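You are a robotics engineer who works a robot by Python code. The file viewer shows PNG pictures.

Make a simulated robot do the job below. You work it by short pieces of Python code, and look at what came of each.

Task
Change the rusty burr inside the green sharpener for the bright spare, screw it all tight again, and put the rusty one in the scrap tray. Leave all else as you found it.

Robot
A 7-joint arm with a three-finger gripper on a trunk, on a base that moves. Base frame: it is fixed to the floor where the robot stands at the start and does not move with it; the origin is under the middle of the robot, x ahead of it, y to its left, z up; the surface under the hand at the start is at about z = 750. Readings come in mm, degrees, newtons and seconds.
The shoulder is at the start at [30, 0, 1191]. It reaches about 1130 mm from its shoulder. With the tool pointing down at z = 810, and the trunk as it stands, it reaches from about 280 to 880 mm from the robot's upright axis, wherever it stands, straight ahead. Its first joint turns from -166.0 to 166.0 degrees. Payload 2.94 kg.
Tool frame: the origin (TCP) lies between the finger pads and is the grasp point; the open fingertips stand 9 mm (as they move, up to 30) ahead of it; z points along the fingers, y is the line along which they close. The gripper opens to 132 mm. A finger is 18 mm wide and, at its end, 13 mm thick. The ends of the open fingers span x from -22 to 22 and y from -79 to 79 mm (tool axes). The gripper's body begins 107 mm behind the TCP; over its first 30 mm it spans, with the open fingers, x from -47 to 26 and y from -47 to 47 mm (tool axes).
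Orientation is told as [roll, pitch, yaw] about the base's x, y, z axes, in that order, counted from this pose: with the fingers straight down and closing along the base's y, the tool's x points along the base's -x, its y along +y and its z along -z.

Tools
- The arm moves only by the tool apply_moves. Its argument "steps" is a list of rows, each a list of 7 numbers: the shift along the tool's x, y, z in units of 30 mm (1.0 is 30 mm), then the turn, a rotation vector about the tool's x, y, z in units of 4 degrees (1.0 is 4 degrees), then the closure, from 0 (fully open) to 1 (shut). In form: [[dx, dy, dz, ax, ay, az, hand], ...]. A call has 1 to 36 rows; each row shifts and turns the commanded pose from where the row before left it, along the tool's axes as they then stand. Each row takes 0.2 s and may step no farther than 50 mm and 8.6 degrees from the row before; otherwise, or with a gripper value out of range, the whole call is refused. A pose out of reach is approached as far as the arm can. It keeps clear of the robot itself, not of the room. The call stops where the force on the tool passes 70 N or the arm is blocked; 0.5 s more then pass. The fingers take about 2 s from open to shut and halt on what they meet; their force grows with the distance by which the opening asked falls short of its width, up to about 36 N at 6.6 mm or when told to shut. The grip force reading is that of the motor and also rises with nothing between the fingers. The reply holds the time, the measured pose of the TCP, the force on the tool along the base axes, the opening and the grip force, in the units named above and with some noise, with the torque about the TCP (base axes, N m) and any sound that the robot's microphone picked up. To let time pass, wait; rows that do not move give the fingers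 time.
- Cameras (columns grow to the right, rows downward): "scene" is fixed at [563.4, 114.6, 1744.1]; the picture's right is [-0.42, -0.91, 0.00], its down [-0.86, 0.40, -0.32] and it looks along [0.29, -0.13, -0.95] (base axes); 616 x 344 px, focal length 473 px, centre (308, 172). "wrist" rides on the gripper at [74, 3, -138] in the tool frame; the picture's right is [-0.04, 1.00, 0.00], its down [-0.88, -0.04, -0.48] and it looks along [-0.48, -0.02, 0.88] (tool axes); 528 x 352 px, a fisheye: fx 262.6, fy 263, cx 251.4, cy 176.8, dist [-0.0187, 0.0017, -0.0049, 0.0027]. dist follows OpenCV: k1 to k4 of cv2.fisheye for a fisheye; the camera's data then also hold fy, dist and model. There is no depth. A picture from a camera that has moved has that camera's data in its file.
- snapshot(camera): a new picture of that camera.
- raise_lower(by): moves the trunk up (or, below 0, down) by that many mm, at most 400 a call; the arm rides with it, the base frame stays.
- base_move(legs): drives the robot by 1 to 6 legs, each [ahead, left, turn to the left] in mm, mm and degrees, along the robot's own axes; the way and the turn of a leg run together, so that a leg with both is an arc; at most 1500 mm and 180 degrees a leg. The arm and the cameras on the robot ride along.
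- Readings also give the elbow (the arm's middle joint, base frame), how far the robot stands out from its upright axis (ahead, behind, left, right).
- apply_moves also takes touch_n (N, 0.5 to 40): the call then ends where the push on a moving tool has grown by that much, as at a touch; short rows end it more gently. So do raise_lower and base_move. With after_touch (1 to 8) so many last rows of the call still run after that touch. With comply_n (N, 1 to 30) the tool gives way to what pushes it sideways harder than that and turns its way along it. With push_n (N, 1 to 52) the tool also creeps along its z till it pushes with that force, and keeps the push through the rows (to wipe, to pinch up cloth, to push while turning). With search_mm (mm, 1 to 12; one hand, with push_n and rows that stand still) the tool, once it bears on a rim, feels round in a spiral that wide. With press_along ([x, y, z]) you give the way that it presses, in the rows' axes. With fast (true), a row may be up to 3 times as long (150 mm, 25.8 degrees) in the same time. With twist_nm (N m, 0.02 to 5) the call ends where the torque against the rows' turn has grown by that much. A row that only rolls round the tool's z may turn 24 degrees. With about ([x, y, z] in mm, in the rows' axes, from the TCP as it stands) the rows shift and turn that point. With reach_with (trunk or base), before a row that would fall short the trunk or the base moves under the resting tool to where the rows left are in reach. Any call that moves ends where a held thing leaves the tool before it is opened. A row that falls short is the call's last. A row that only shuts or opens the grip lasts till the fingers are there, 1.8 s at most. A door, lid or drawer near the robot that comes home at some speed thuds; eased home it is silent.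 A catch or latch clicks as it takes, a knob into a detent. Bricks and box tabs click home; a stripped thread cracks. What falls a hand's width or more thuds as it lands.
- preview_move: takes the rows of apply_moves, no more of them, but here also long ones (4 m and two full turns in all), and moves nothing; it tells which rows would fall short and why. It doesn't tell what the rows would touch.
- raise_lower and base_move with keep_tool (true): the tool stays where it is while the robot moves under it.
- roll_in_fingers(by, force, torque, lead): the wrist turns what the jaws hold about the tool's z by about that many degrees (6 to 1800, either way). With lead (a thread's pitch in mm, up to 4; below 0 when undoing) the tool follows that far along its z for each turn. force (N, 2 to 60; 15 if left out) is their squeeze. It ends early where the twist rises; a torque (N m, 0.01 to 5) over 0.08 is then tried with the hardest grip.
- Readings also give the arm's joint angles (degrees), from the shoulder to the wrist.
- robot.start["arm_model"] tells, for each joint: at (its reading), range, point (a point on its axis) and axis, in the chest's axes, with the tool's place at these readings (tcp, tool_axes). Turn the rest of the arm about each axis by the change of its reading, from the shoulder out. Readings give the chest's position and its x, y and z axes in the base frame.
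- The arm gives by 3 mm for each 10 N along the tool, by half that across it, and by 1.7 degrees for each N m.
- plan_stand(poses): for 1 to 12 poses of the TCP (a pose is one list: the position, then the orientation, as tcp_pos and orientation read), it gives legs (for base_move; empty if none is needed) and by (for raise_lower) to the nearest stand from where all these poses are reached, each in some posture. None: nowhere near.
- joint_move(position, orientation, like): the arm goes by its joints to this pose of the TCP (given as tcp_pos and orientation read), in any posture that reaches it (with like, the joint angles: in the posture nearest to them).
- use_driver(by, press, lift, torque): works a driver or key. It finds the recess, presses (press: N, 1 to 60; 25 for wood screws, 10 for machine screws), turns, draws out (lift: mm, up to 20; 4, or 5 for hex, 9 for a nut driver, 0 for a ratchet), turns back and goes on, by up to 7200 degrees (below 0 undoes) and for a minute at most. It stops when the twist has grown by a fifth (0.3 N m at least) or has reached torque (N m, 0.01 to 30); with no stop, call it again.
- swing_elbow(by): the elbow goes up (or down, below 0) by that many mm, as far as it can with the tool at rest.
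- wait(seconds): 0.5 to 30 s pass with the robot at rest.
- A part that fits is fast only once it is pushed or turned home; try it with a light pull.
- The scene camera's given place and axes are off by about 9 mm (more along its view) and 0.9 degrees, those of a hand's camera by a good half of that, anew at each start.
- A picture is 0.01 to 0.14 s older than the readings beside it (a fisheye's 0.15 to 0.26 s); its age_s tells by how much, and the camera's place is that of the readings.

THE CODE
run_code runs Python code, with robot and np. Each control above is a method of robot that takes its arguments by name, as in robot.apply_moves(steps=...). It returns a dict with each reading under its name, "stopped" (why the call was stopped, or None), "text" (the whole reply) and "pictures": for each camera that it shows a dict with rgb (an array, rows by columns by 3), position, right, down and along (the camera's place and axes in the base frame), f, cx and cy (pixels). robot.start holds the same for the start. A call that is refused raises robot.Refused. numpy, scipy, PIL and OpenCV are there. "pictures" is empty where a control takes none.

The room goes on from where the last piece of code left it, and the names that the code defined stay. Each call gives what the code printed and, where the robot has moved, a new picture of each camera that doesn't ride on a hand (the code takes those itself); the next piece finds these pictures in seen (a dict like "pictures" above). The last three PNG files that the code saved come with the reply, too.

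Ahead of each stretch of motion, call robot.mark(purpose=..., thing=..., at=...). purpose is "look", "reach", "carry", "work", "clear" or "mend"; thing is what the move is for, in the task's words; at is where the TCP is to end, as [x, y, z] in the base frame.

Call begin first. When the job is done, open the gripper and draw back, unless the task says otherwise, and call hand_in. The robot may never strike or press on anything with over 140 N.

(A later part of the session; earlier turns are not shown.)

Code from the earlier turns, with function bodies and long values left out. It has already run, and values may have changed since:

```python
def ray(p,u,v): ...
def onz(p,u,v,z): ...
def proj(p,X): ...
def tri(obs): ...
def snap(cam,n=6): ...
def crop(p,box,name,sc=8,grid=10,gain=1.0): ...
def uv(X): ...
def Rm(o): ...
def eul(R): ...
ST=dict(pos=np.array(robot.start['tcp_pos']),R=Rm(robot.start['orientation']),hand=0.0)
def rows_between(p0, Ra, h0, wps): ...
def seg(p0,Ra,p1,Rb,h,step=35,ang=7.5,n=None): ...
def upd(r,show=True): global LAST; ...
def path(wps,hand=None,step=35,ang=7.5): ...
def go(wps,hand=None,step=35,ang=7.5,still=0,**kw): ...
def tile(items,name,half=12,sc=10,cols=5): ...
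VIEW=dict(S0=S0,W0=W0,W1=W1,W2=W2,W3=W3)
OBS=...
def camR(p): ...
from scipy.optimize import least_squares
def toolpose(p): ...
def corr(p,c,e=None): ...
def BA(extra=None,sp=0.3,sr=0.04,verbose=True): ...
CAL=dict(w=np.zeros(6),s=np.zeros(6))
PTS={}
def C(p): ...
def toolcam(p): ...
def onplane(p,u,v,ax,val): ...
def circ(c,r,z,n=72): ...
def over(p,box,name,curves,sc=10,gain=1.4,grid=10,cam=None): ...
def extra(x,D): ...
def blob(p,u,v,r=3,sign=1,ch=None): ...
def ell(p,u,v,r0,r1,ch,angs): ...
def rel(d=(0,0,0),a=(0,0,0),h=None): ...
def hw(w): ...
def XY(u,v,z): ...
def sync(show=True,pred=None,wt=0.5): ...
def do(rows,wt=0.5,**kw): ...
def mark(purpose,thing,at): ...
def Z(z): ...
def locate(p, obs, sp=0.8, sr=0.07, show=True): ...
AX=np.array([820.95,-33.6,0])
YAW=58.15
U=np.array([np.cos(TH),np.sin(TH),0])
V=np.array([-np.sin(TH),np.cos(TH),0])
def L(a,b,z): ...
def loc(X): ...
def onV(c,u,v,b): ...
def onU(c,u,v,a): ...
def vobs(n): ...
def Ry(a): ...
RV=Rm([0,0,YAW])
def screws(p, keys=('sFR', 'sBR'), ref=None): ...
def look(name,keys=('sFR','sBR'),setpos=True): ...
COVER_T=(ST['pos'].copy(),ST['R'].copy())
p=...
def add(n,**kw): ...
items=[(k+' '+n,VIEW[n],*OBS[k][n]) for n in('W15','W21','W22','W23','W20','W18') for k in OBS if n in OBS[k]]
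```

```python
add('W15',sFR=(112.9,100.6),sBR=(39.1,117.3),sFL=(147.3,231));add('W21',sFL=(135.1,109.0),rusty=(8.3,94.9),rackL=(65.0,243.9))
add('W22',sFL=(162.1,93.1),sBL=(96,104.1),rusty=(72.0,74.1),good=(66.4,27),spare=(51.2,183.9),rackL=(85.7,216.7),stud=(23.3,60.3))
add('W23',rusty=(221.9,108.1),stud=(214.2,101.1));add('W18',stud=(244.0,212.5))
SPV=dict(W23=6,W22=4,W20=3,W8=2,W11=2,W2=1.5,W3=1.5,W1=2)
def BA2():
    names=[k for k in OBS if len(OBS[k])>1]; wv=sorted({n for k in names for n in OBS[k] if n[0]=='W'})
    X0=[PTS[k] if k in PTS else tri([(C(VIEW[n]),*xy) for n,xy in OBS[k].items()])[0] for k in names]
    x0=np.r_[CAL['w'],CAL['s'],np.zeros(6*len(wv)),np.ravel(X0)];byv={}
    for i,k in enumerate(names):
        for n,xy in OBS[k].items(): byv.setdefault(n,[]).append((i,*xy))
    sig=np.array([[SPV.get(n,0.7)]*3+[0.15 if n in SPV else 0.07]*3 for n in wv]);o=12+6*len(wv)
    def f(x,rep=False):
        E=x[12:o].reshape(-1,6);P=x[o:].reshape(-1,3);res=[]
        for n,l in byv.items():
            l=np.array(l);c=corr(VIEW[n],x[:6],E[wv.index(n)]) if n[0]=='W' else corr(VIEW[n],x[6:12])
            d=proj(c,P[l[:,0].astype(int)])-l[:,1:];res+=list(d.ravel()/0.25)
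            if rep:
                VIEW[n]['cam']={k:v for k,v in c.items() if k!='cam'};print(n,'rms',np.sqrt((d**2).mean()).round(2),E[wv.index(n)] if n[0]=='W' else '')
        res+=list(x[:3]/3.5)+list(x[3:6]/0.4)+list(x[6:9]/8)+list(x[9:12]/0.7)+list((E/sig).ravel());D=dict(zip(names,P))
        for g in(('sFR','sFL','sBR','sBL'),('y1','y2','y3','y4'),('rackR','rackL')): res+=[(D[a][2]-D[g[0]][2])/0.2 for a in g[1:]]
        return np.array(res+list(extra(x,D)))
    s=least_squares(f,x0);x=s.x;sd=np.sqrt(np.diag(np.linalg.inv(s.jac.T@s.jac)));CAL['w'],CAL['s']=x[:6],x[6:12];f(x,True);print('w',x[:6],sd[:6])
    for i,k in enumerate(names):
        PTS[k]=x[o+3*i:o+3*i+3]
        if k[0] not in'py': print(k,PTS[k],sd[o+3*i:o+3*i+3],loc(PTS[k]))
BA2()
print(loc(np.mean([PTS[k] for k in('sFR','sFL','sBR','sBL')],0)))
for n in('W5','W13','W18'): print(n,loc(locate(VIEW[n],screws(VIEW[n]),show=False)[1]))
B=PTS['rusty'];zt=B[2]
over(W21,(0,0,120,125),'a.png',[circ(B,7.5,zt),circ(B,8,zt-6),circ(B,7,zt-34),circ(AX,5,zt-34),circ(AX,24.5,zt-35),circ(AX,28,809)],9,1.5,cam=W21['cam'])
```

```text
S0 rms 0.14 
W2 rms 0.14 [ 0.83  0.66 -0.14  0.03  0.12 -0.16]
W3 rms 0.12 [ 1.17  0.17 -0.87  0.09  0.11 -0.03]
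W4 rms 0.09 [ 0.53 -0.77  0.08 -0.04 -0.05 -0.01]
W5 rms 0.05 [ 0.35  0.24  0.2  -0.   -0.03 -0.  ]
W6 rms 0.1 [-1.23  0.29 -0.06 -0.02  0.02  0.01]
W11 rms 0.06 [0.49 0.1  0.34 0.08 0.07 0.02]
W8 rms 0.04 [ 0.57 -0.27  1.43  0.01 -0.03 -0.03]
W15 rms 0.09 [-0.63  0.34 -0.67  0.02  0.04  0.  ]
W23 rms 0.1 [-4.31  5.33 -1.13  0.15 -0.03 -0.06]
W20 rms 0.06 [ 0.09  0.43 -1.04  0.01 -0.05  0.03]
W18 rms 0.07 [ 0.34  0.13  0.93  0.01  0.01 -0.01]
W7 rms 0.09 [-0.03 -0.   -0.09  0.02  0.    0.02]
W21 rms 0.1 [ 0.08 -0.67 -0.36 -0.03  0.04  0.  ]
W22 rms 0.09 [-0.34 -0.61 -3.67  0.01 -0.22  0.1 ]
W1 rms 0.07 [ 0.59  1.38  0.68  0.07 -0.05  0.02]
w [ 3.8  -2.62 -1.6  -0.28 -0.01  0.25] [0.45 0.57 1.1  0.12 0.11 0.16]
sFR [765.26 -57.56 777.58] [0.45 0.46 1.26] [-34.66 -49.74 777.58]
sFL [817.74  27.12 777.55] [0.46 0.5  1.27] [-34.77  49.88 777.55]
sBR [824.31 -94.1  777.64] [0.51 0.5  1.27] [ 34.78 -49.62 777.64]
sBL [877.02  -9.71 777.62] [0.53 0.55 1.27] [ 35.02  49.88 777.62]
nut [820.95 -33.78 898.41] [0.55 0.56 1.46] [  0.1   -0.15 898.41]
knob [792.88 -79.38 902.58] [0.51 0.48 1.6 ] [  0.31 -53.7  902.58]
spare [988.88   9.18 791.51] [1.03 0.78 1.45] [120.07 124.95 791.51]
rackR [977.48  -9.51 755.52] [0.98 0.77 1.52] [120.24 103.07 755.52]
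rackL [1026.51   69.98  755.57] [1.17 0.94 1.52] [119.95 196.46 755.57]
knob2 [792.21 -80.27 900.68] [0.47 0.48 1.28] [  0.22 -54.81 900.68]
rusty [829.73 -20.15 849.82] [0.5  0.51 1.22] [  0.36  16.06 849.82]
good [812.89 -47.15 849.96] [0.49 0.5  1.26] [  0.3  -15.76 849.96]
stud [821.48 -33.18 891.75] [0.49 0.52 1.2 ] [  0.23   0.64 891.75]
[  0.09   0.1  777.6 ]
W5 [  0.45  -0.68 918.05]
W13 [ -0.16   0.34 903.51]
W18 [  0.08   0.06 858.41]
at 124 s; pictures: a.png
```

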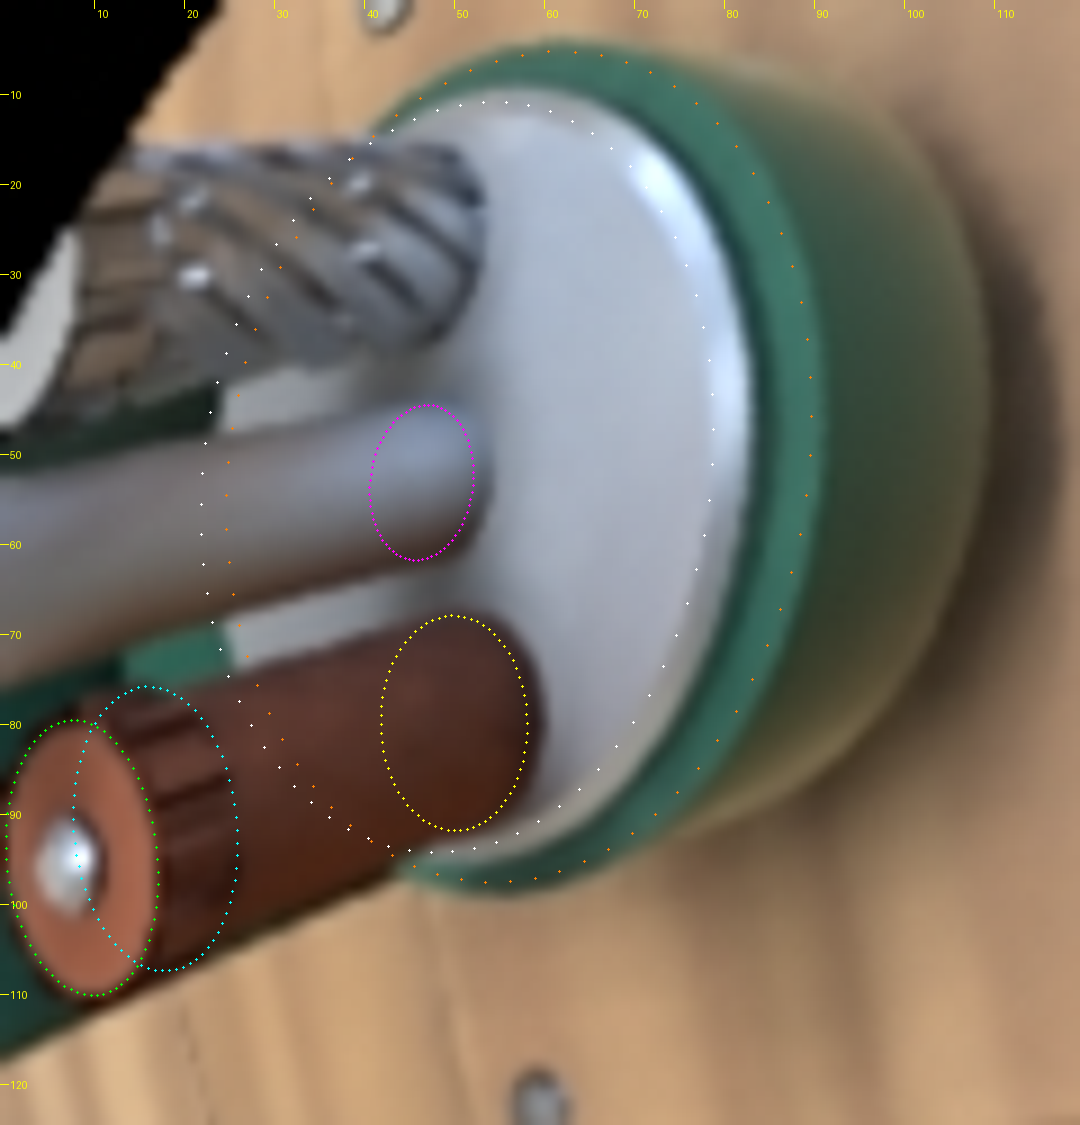

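```python
RB=Rm([0,0,YAW-6]);PIN=L(0.2,16.05,0)
mark('reach','rusty burr',PIN+Z(858))
r=do(path([(PIN+Z(928),RB,hw(28),12),(PIN+Z(866),RB,hw(28),9),(PIN+Z(858),RB,hw(28),4)])+[rel(h=hw(28))]*2,wt=0.25,touch_n=5)
look('W24',setpos=False);crop(W24,(170,45,320,230),'a.png',6,gain=1.2)
print('pin in tool',W24['tR'].T@(PIN+Z(840)-W24['tp']))
```

```text
time: 128.9 | tcp_pos: [829.7, -21.5, 857.2] | orientation: [0.1, 0.1, 52.4] | contact_force: [0.7, -0.4, 1.7] | mean force: [0.51, -0.15, -0.1] | ft_torque: [0.04, -0.02, -0.03] | gripper_width: 27.5 | grip_force: 0.0 | joint angles: [0.5, 25.0, 37.2, 86.5, 0.2, 31.1, -53.3] | joints allow a turn about the tool's z of: [220.0, -120.0]
   meas [829.13 -20.29 856.88] [ 0.15  0.1  52.39] ('pred', array([829.59, -20.07, 858.  ]), array([ 0.  ,  0.  , 52.15]))
   located [829.16 -20.77 856.91] [ 0.19  0.11 52.38] e [ 0.02 -0.42  0.05 -0.02 -0.   -0.01] res [ 0.01  0.05 -0.06 -0.09]
   local [  0.2   15.23 856.91]
pin in tool [-0.85  0.03 16.91]
at 129 s; pictures: scene, a.png
```

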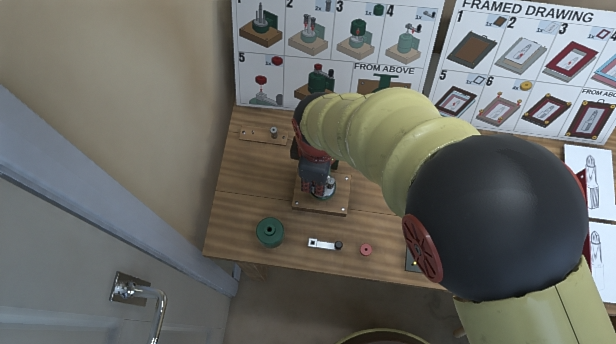

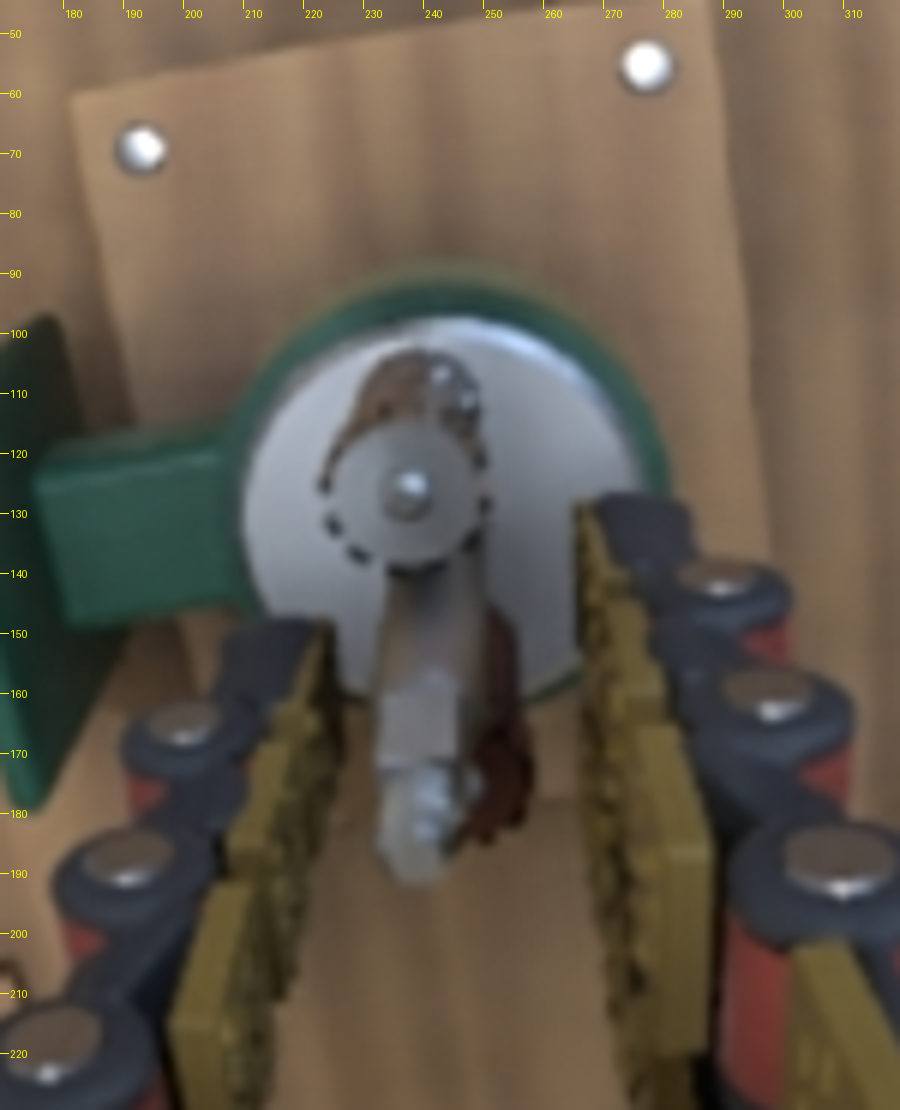

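```python
HB=hw(9)
mark('reach','rusty burr',PIN+Z(858))
r=do([rel((-0.6,0,0),h=hw(20))]+[rel(h=HB)]*4,wt=0.25)
look('W25',setpos=False);crop(W25,(170,45,320,230),'b.png',6,gain=1.2)
print('pin in tool',W25['tR'].T@(PIN+Z(840)-W25['tp']))
F=np.array(r.get('mean force',r['contact_force']))
if 11<r['gripper_width']<17 and np.hypot(*F[:2])<6:
    mark('carry','rusty burr',PIN+Z(950))
    p0=ST['pos']+np.r_[F[:2]*0.12,0]
    r=do(path([(p0+Z(8),None,None,2.7),(p0+Z(44),None,None,5)]),wt=0.25,touch_n=10)
    if not r['stopped']:
        r=do(path([(p0+Z(92),None,None,12)]),wt=0.2)
    look('W26',setpos=False);crop(W26,(170,45,320,230),'a.png',6,gain=1.2)
```

```text
time: 130.9 | tcp_pos: [831.3, -20.2, 857.5] | orientation: [0.1, -0.2, 52.4] | contact_force: [1.6, -1.1, -0.4] | mean force: [1.33, -1.09, -0.14] | ft_torque: [-0.06, -0.03, 0.01] | gripper_width: 14.5 | grip_force: 21.8 | joint angles: [0.5, 25.0, 37.2, 86.4, 0.6, 30.9, -53.6] | joints allow a turn about the tool's z of: [220.0, -120.0]
   meas [830.44 -19.38 856.76] [ 0.1  -0.19 52.43] ('pred', array([829.84, -19.65, 857.72]), array([ 0.04,  0.02, 52.21]))
   located [830.14 -19.73 856.84] [ 0.1  -0.15 52.45] e [-0.28 -0.31  0.11 -0.02  0.01 -0.  ] res [ 0.06 -0.02 -0.06 -0.03]
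   local [  0.48  16.63 856.84]
pin in tool [ 0.65  0.19 16.84]
time: 133.8 | tcp_pos: [830.2, -20.9, 901.5] | orientation: [0.2, -0.2, 52.4] | contact_force: [0.8, -1.0, -0.9] | ft_torque: [0.03, 0.04, -0.01] | gripper_width: 14.5 | grip_force: 21.9 | joint angles: [0.6, 21.3, 35.6, 88.1, 0.7, 34.9, -53.7] | joints allow a turn about the tool's z of: [220.0, -120.0]
   meas [830.55 -20.47 900.81] [ 0.24 -0.19 52.45] ('pred', array([830.15, -19.72, 901.48]), array([ 0.05, -0.03, 52.27]))
time: 135.3 | tcp_pos: [830.1, -20.7, 949.6] | orientation: [0.2, -0.2, 52.4] | contact_force: [0.1, -0.6, -1.1] | ft_torque: [-0.04, -0.02, -0.01] | gripper_width: 14.5 | grip_force: 22.2 | joint angles: [0.6, 17.4, 33.6, 89.5, 0.6, 39.3, -53.7] | joints allow a turn about the tool's z of: [220.0, -120.0]
   meas [828.95 -19.85 948.73] [ 0.22 -0.21 52.41] ('pred', array([830.15, -19.72, 949.48]), array([ 0.1 , -0.07, 52.31]))
   located [829.15 -20.09 948.79] [ 0.22 -0.21 52.43] e [ 0.17 -0.21  0.07 -0.02 -0.01  0.  ] res [ 0.02 -0.04 -0.07  0.03]
   local [ -0.16  15.8  948.79]
at 135 s; pictures: scene, b.png, a.png
```

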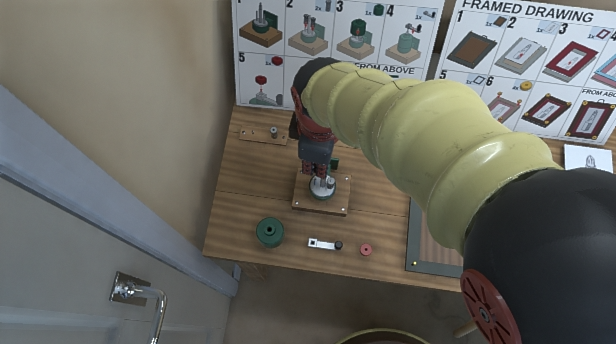

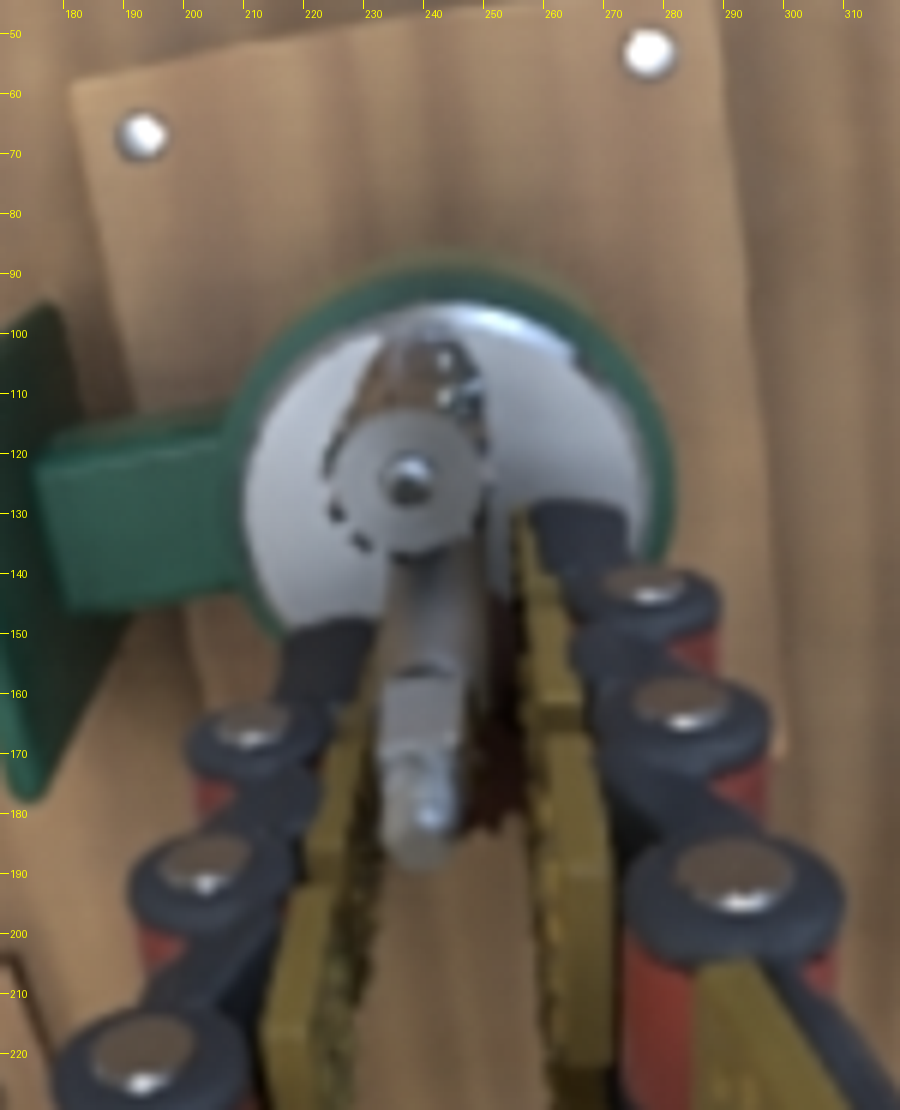

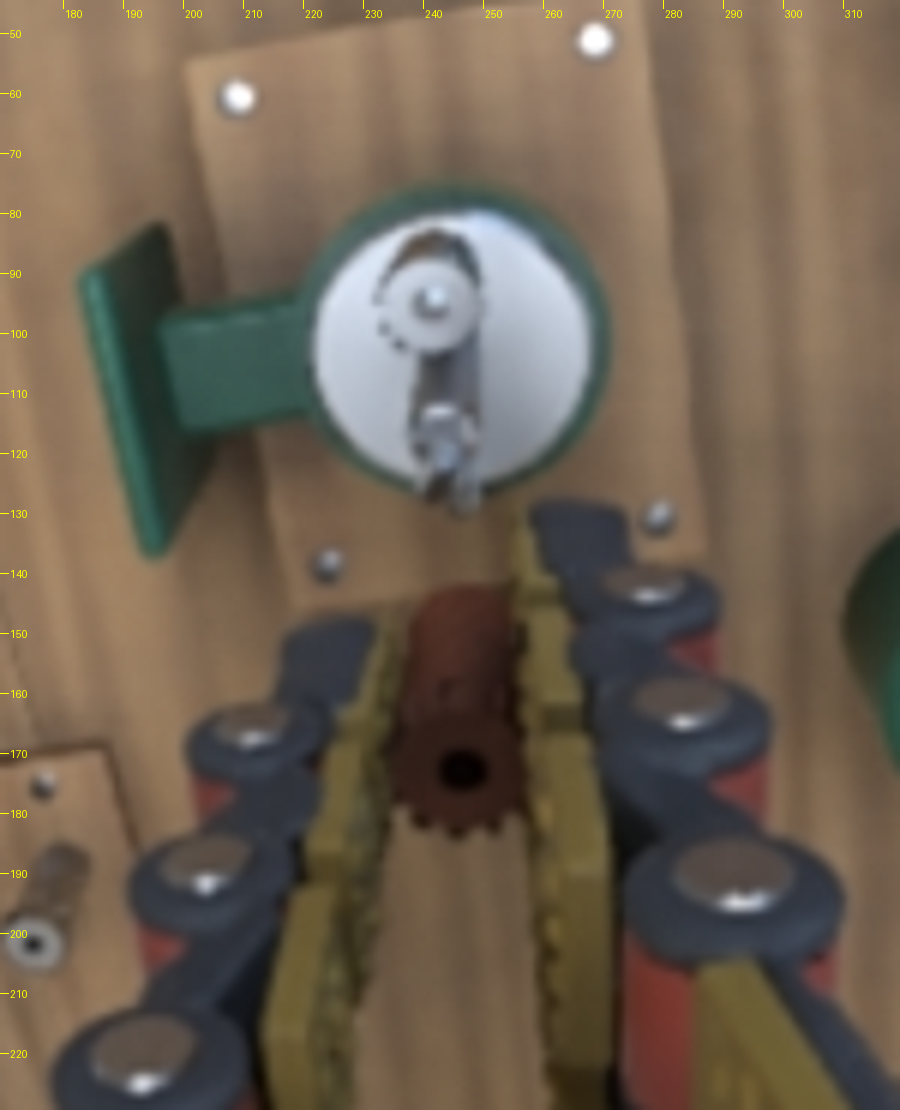

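```python
mark('carry','rusty burr',L(45,118,793))
r=do(path([(L(22,70,945),RV),(L(40,108,915),RV),(L(45,118,865),RV),(L(45,118,825),RV,None,22),(L(45,118,805),RV,None,10)]),wt=0.2)
r=do([rel((0,0,3))]*2+[rel((0,0,1.2))]*12,touch_n=2.5)
look('W27',keys=(),setpos=False);crop(W27,(0,0,528,352),'w.png',3,20)
```

```text
time: 137.8 | tcp_pos: [921.7, 43.9, 804.2] | orientation: [-0.2, 0.0, 58.0] | contact_force: [0.7, -0.1, 0.2] | ft_torque: [0.04, -0.02, 0.03] | gripper_width: 14.5 | grip_force: 21.8 | joint angles: [-5.3, 41.4, 31.9, 69.9, -0.1, 36.3, -52.8] | joints allow a turn about the tool's z of: [220.0, -120.0]
   meas [921.67  43.7  804.18] [-0.17  0.02 57.94] ('pred', array([921.44,  42.89, 805.  ]), array([ 0.  ,  0.  , 58.15]))
time: 140.3 | tcp_pos: [921.2, 42.1, 790.7] | orientation: [-0.2, 0.0, 58.0] | contact_force: [0.1, 0.9, 0.5] | ft_torque: [-0.01, 0.05, 0.04] | gripper_width: 14.5 | grip_force: 21.9 | joint angles: [-5.1, 42.7, 32.1, 69.1, -0.1, 35.5, -52.9] | joints allow a turn about the tool's z of: [220.0, -110.0] | stopped in row 10: the force on the tool changed by as much as was asked; the commanded pose now lies on the row's line, as far along as the tool got
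   meas [921.96  42.14 790.68] [-0.18  0.02 57.97]
at 140 s; pictures: scene, w.png
```

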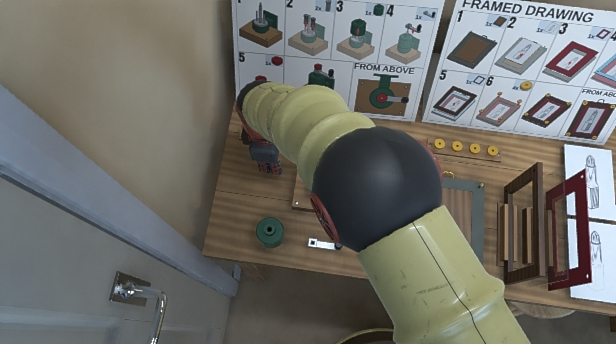

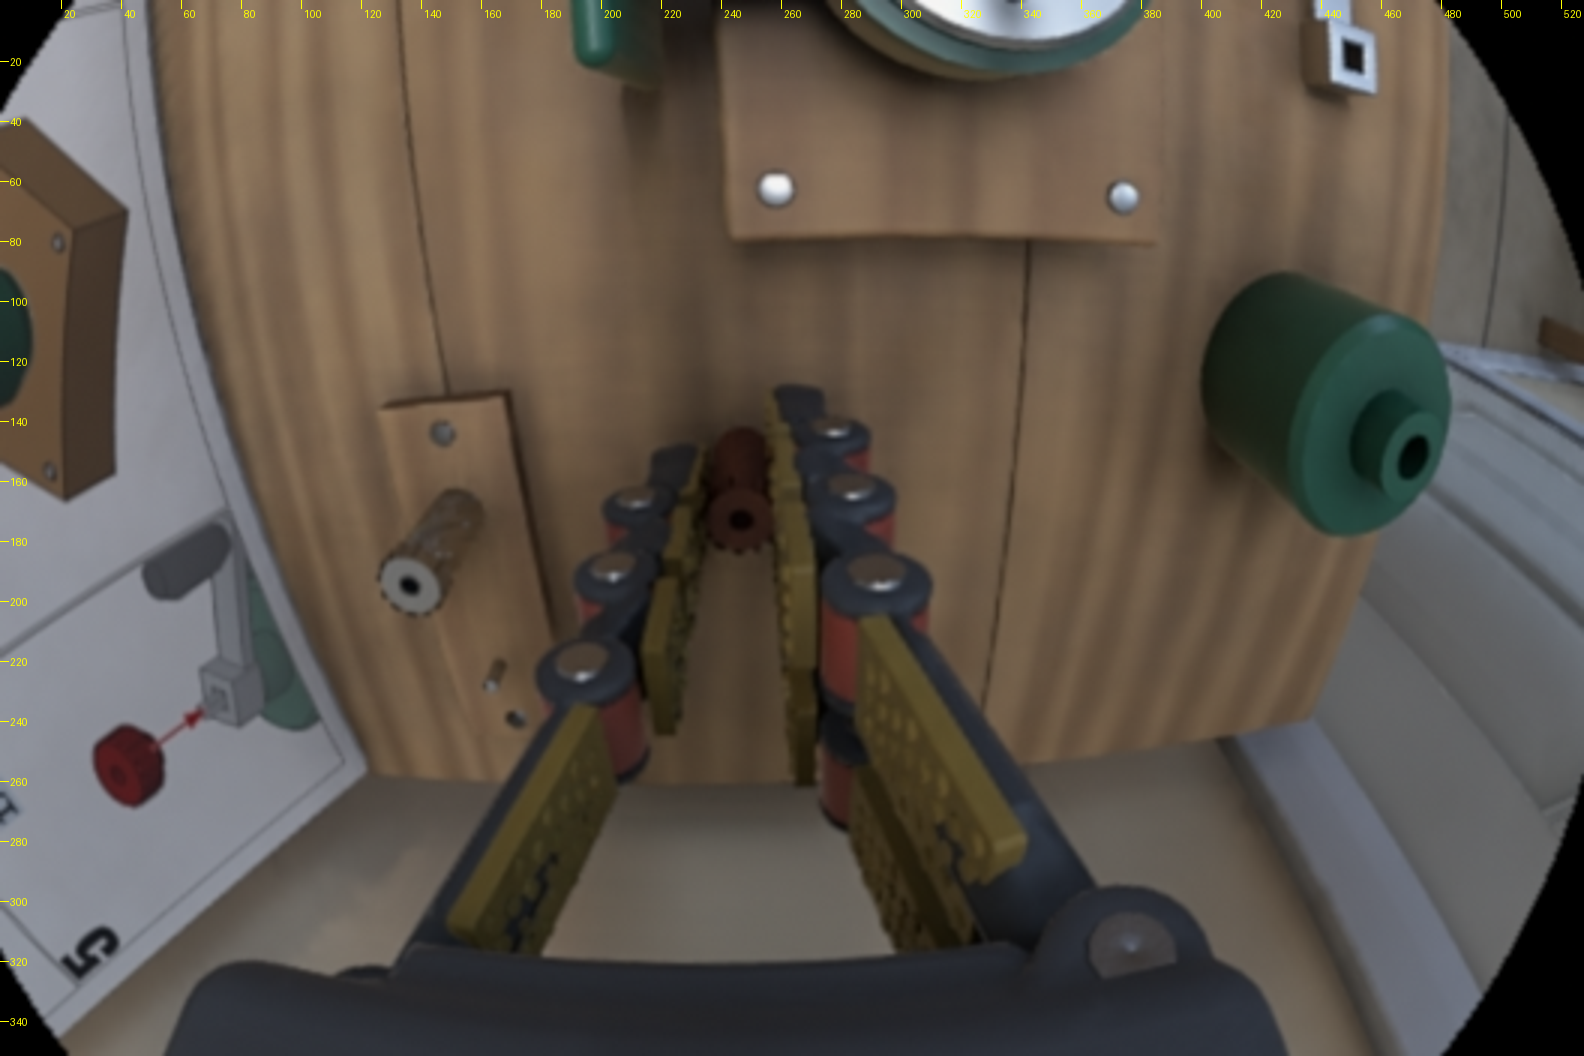

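```python
RUST_T=(ST['pos'].copy(),ST['R'].copy())
c27,tp27,_=locate(W27,dict(sBL=(258.7,63),sFL=(374.3,65.3),spare=(136.3,194.6),rackR=(147.2,144),rackL=(171.5,239.3)),sp=0.7)
print(loc(tp27),loc(onz(C(W27),136.3,194.6,791.5)))
SP=PTS['spare']*[1,1,0]
H30=hw(30)
mark('clear','rusty burr',ST['pos']+Z(42))
r=do([rel(h=H30)]*3+[rel((0,0,-6),h=H30),rel((0,0,-14),h=H30),rel((0,0,-22),h=H30)],wt=0.2)
mark('reach','bright spare burr',SP+Z(799))
r=do(path([(L(80,122,842),RV,H30,25),(SP+Z(835),RV,H30,22),(SP+Z(807),RV,H30,10),(SP+Z(799),RV,H30,4)])+[rel(h=H30)]*2,wt=0.2)
look('W28',keys=(),setpos=False);crop(W28,(170,90,400,250),'a.png',6,gain=1.3)
```

```text
located [922.03  41.36 790.71] [-0.22  0.05 58.  ] e [ 0.02 -0.74  0.04 -0.04 -0.05  0.07] res [ 0.23 -0.54 -0.38  0.21 -0.02  0.24 -0.27  0.15  0.37 -0.04]
[ 46.31 117.01 790.71] [119.47 125.23 791.5 ]
time: 142.4 | tcp_pos: [923.0, 41.4, 834.8] | orientation: [-0.2, 0.0, 58.0] | contact_force: [0.3, 0.4, -0.2] | ft_torque: [0.0, 0.0, 0.02] | gripper_width: 30.5 | grip_force: 0.1 | joint angles: [-5.1, 38.7, 31.3, 71.2, -0.2, 38.3, -52.9] | joints allow a turn about the tool's z of: [220.0, -110.0]
   meas [922.22  41.14 834.29] [-0.21  0.05 57.98] ('pred', array([921.86,  42.22, 832.68]), array([-0.18,  0.02, 57.97]))
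time: 144.6 | tcp_pos: [990.9, 8.7, 799.2] | orientation: [0.0, 0.3, 58.4] | contact_force: [-0.3, -0.2, -0.1] | mean force: [0.23, -0.07, 0.11] | ft_torque: [-0.01, -0.01, -0.02] | gripper_width: 30.5 | grip_force: 0.1 | joint angles: [-2.1, 51.6, 25.7, 58.1, -0.1, 44.4, -56.4] | joints allow a turn about the tool's z of: [220.0, -110.0]
   meas [990.78   9.32 799.01] [ 0.03  0.25 58.45] ('pred', array([988.88,   9.18, 799.  ]), array([ 0.  ,  0.  , 58.15]))
at 145 s; pictures: scene, a.png
```

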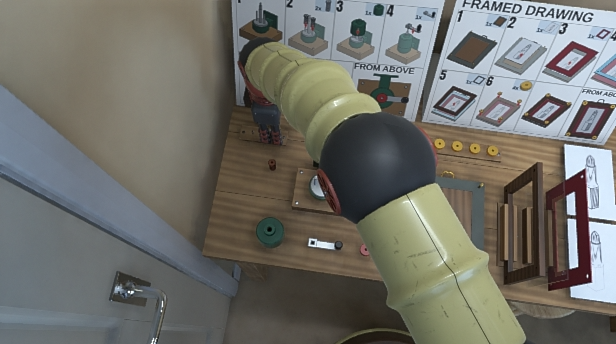

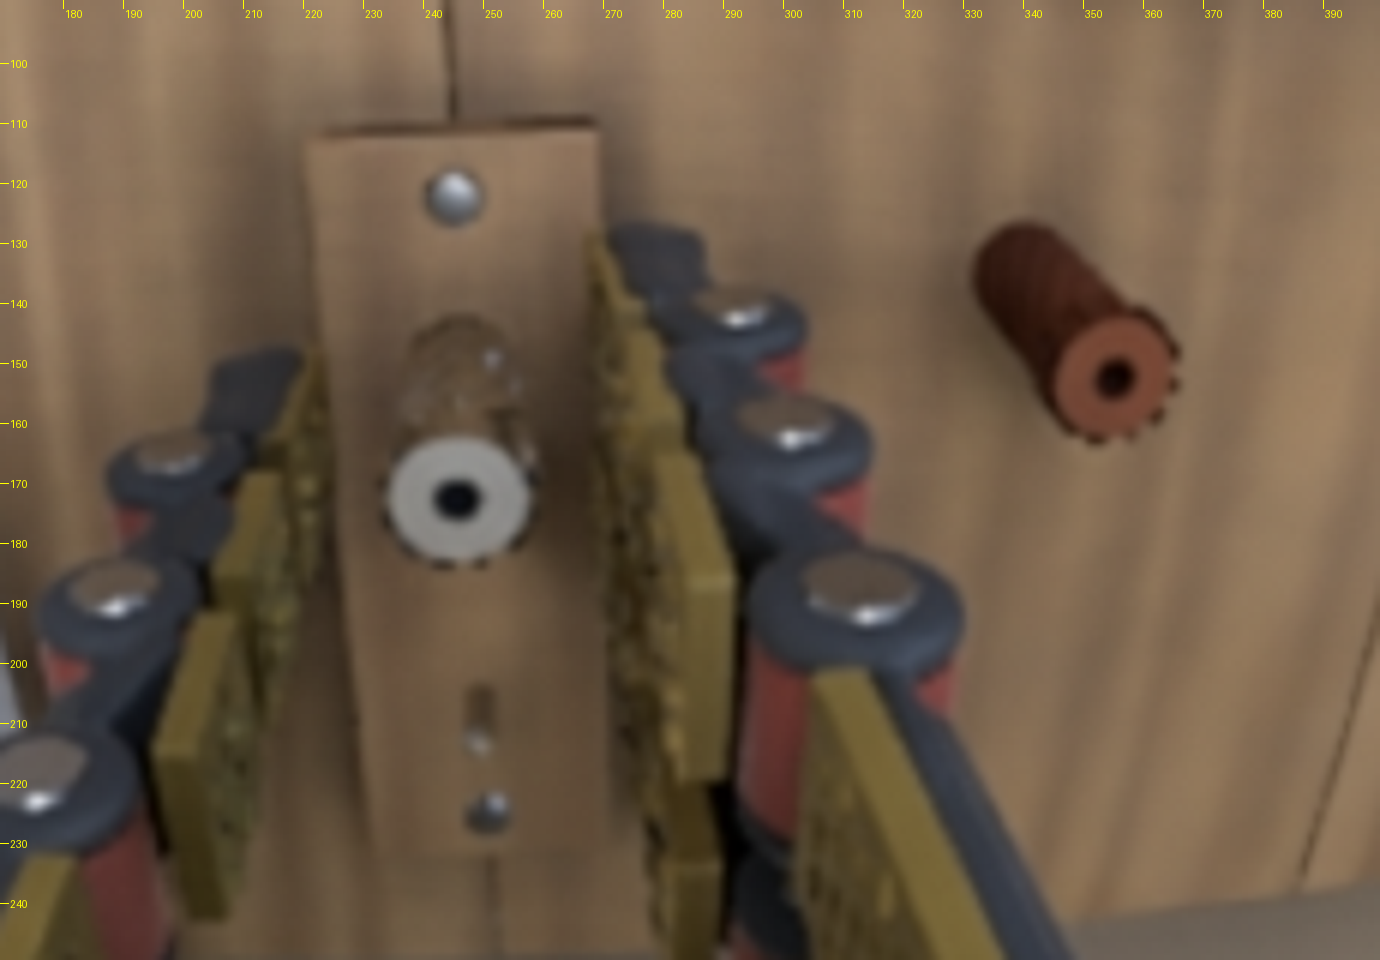

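```python
r=do([rel(h=hw(20))]+[rel(h=HB)]*4,wt=0.2)
look('W29',keys=(),setpos=False);crop(W29,(210,120,290,200),'b.png',10,gain=1.5)
F=np.array(r.get('mean force',r['contact_force']))
if 12<r['gripper_width']<17 and np.hypot(*F[:2])<6:
    mark('carry','bright spare burr',PIN+Z(948))
    p0=ST['pos']+np.r_[F[:2]*0.12,0]
    r=do(path([(p0+Z(6),None,None,3),(p0+Z(26),None,None,5)]),wt=0.2,touch_n=10)
    if not r['stopped']:
        r=do(path([(L(110,115,880),RV,None,28),(L(75,85,935),Rm([0,0,YAW-2]),None,28),(L(25,42,950),RB,None,25),(PIN+Z(948),RB,None,12)])+[rel()]*3,wt=0.2)
        look('W30',setpos=False);crop(W30,(190,40,300,200),'a.png',7,gain=1.3)
```

```text
time: 146.8 | tcp_pos: [990.2, 8.4, 799.8] | orientation: [0.1, -0.1, 58.5] | contact_force: [1.5, 0.5, 0.1] | mean force: [0.4, -0.06, 0.1] | ft_torque: [-0.02, -0.06, 0.01] | gripper_width: 14.6 | grip_force: 21.7 | joint angles: [-2.0, 51.3, 25.9, 58.4, 0.3, 44.1, -56.8] | joints allow a turn about the tool's z of: [220.0, -110.0]
   meas [989.38   9.39 799.87] [ 0.1  -0.11 58.46] ('pred', array([989.26,   9.2 , 799.  ]), array([ 0.01,  0.05, 58.21]))
time: 148.7 | tcp_pos: [991.0, 9.3, 826.5] | orientation: [0.2, 0.0, 58.5] | contact_force: [-0.6, 0.3, -0.5] | ft_torque: [0.05, -0.01, 0.0] | gripper_width: 14.6 | grip_force: 22.1 | joint angles: [-2.1, 49.1, 25.4, 59.3, 0.2, 45.9, -56.7] | joints allow a turn about the tool's z of: [220.0, -110.0]
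   meas [990.53   9.7  826.85] [ 0.17 -0.   58.46] ('pred', array([989.33,   9.23, 825.18]), array([ 0.03,  0.02, 58.26]))
time: 151.8 | tcp_pos: [829.5, -20.3, 948.8] | orientation: [-0.1, -0.2, 52.1] | contact_force: [-0.1, 0.5, -0.9] | mean force: [-0.32, 0.37, -0.6] | ft_torque: [0.01, 0.0, 0.0] | gripper_width: 14.6 | grip_force: 22.2 | joint angles: [0.5, 16.9, 34.0, 89.7, 0.2, 38.8, -53.0] | joints allow a turn about the tool's z of: [220.0, -120.0]
   meas [828.92 -19.5  948.  ] [-0.07 -0.18 52.17] ('pred', array([829.59, -20.07, 948.  ]), array([ 0.  ,  0.  , 52.15]))
   located [827.97 -19.9  947.95] [-0.01 -0.1  52.24] e [-0.81 -0.34  0.03 -0.03  0.06 -0.  ] res [ 0.11 -0.09 -0.04 -0.07]
   local [ -1.27  15.34 947.95]
at 152 s; pictures: scene, b.png, a.png
```

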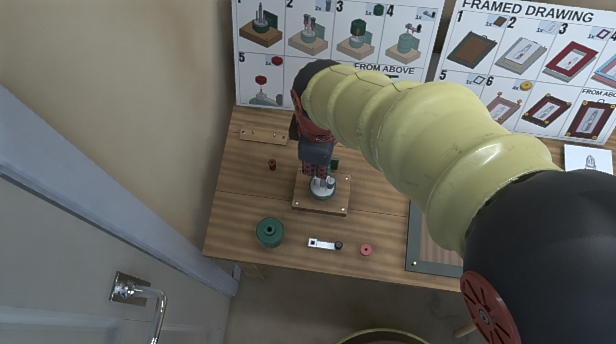

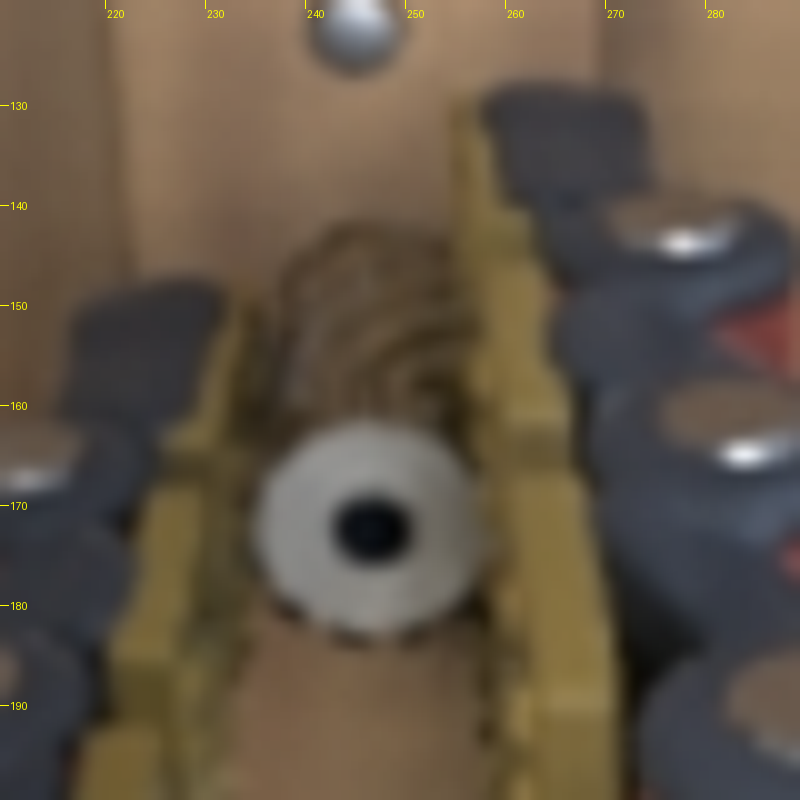

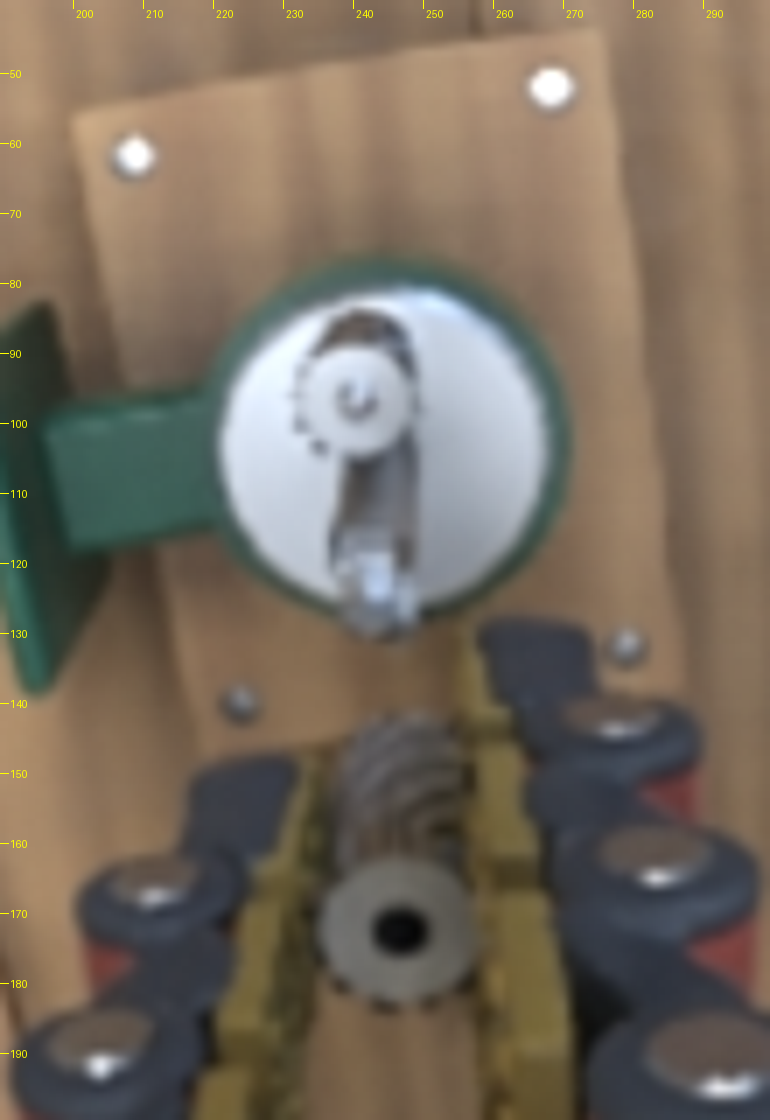

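```python
T=toolcam(W30)
hr=blob(W26,246.5,172.8,6,-1);hs=blob(W30,246.7,172.4,6,-1)
print(hr,onplane(T,*hr,2,7.0),hs,onplane(T,*hs,2,7.8),onplane(T,245.8,141.7,2,43),onplane(T,245.8,141.3,2,43.8))
OFF=np.array([0.15,0.45,43.8])
TG=L(0.3,16.05,0)-RB@OFF;TG[2]=0;print(loc(TG))
mark('carry','bright spare burr',TG+Z(858))
r=do(path([(TG+Z(908),RB,None,6),(TG+Z(900),RB,None,3)])+[rel()]*3,wt=0.2,touch_n=3)
look('W31',setpos=False);crop(W31,(190,40,300,200),'a.png',7,gain=1.3)
print('burr bottom',loc(W31['tp']+W31['tR']@OFF),'good pred',proj(W31['cam'],PTS['good']),'stud',proj(W31['cam'],PTS['stud']))
```

```text
(246.7674970344009, 172.80317912218266) [0.74 0.88 7.  ] (247.2645932511376, 172.45774827674242) [0.55 1.17 7.8 ] [ 7.67  0.04 43.  ] [ 7.68  0.03 43.8 ]
[ 0.76 16.15  0.  ]
time: 154.8 | tcp_pos: [829.1, -20.4, 899.8] | orientation: [0.0, -0.1, 52.1] | contact_force: [-0.7, -0.1, -0.1] | mean force: [0.28, 0.07, -0.55] | ft_torque: [0.0, 0.0, 0.02] | gripper_width: 14.6 | grip_force: 21.8 | joint angles: [0.4, 21.0, 35.9, 88.0, 0.2, 34.7, -52.9] | joints allow a turn about the tool's z of: [220.0, -120.0]
   meas [829.4  -19.53 900.02] [-0.03 -0.06 52.16] ('pred', array([830.12, -20.28, 900.  ]), array([ 0.  ,  0.  , 52.15]))
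   located [829.34 -19.72 900.13] [-0.06 -0.02 52.21] e [-0.05 -0.16  0.12 -0.01  0.   -0.  ] res [ 0.07 -0.01 -0.09 -0.02]
   local [ -0.2   16.22 900.13]
burr bottom [ -0.62  16.13 856.33] good pred [[238.98 107.96]] stud [[240.66 150.45]]
at 155 s; pictures: scene, a.png
```

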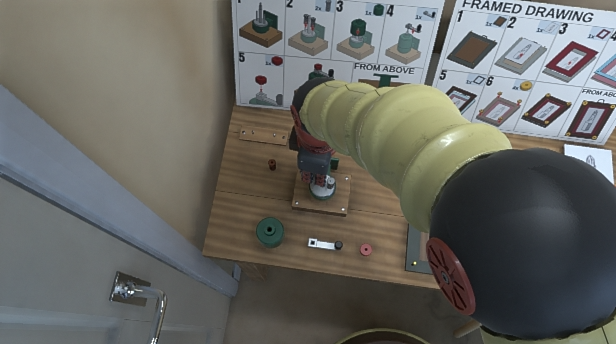

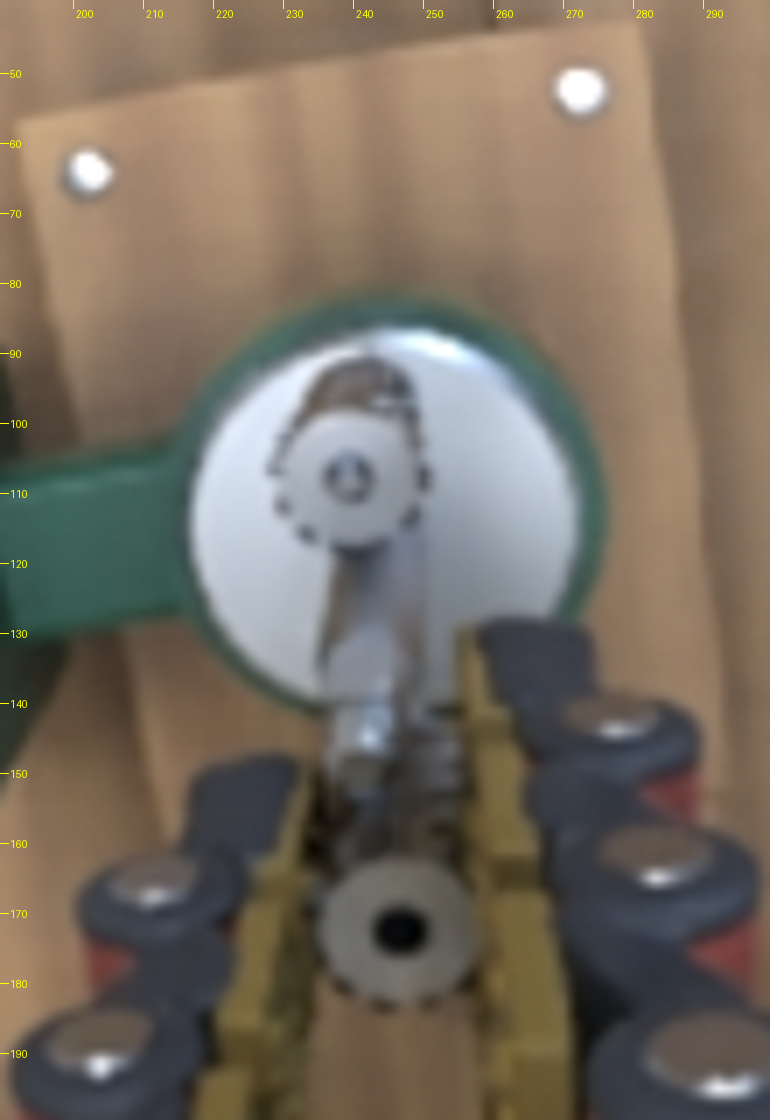

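```python
p0=ST['pos']+U*0.85+V*0.3;p0[2]=0
r=do(path([(p0+Z(898.5),None,None,2),(p0+Z(890),None,None,1.2),(p0+Z(862),None,None,3),(p0+Z(854),None,None,1.0)]),wt=0.2,touch_n=5)
look('W32',setpos=False);crop(W32,(190,40,300,200),'a.png',7,gain=1.3)
print('burr bottom',loc(W32['tp']+W32['tR']@OFF))
```

```text
time: 160.8 | tcp_pos: [829.9, -20.6, 857.8] | orientation: [0.1, 0.0, 52.2] | contact_force: [0.7, 0.5, -0.3] | ft_torque: [0.02, 0.0, -0.01] | gripper_width: 14.6 | grip_force: 22.4 | joint angles: [0.4, 25.0, 37.4, 86.1, 0.2, 31.2, -53.0] | joints allow a turn about the tool's z of: [220.0, -120.0] | stopped in row 27: the force on the tool changed by as much as was asked; the commanded pose now lies on the row's line, as far along as the tool got
   meas [830.08 -20.61 857.89] [ 0.07  0.01 52.2 ] 
   located [830.3  -20.22 857.58] [ 0.05 -0.   52.2 ] e [ 0.2   0.34 -0.33  0.02 -0.01  0.01] res [-0.16 -0.04  0.19  0.09]
   local [  0.88  16.3  857.58]
burr bottom [  0.38  16.2  813.78]
at 161 s; pictures: scene, a.png
```

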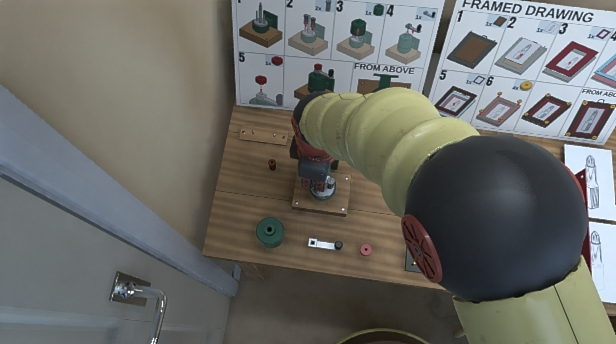

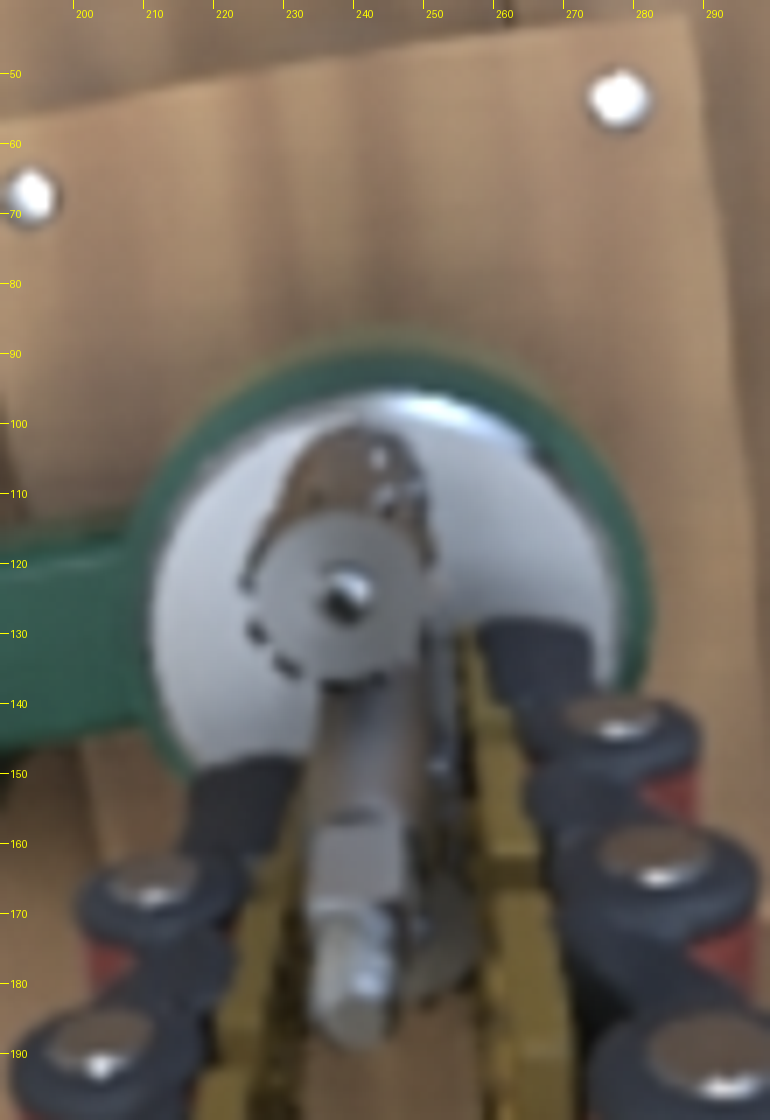

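```python
H28=hw(28)
mark('clear','bright spare burr',ST['pos']+Z(72))
r=do([rel(h=H28)]*3+[rel((0,0,-6),h=H28),rel((0,0,-14),h=H28),rel((0,0,-24),h=H28),rel((0,0,-28),h=H28)],wt=0.1)
CV=(W21['cam']['position']*0+toolpose(W21)[0]+COVER_T[0])/2;print(CV)
mark('reach','green cover',CV)
H72=hw(72)
r=do(path([(L(-45,55,925),Rm([0,0,YAW-3]),hw(55),30),(CV+Z(85),RV,H72,30),(CV+Z(55),RV,H72,15)])+[rel(h=H72)]*2,wt=0.2)
look('W33',keys=(),setpos=False);crop(W33,(0,0,320,200),'a.png',5,gain=1.3)
```

```text
time: 163.2 | tcp_pos: [832.0, -19.5, 929.6] | orientation: [0.0, 0.0, 52.2] | contact_force: [0.3, -1.0, -0.2] | ft_torque: [0.03, -0.03, 0.01] | gripper_width: 28.5 | grip_force: 0.2 | joint angles: [0.3, 19.0, 34.6, 88.5, 0.1, 37.6, -52.8] | joints allow a turn about the tool's z of: [220.0, -120.0]
   meas [831.65 -19.61 929.45] [-0.07  0.04 52.2 ] ('pred', array([830.16, -20.66, 929.89]), array([ 0.07,  0.01, 52.2 ]))
[781.6  103.38 798.4 ]
time: 165.5 | tcp_pos: [781.2, 103.2, 855.3] | orientation: [0.0, -0.1, 57.8] | contact_force: [0.1, 0.7, 0.8] | mean force: [0.23, -0.51, -0.15] | ft_torque: [0.05, 0.0, -0.02] | gripper_width: 71.5 | grip_force: 0.1 | joint angles: [-13.1, 21.3, 39.8, 91.0, 0.0, 27.6, -44.9] | joints allow a turn about the tool's z of: [210.0, -120.0]
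   meas [781.98 104.55 854.62] [-0.09 -0.06 57.81] ('pred', array([781.6 , 103.38, 853.4 ]), array([ 0.  ,  0.  , 58.15]))
at 166 s; pictures: scene, a.png
```

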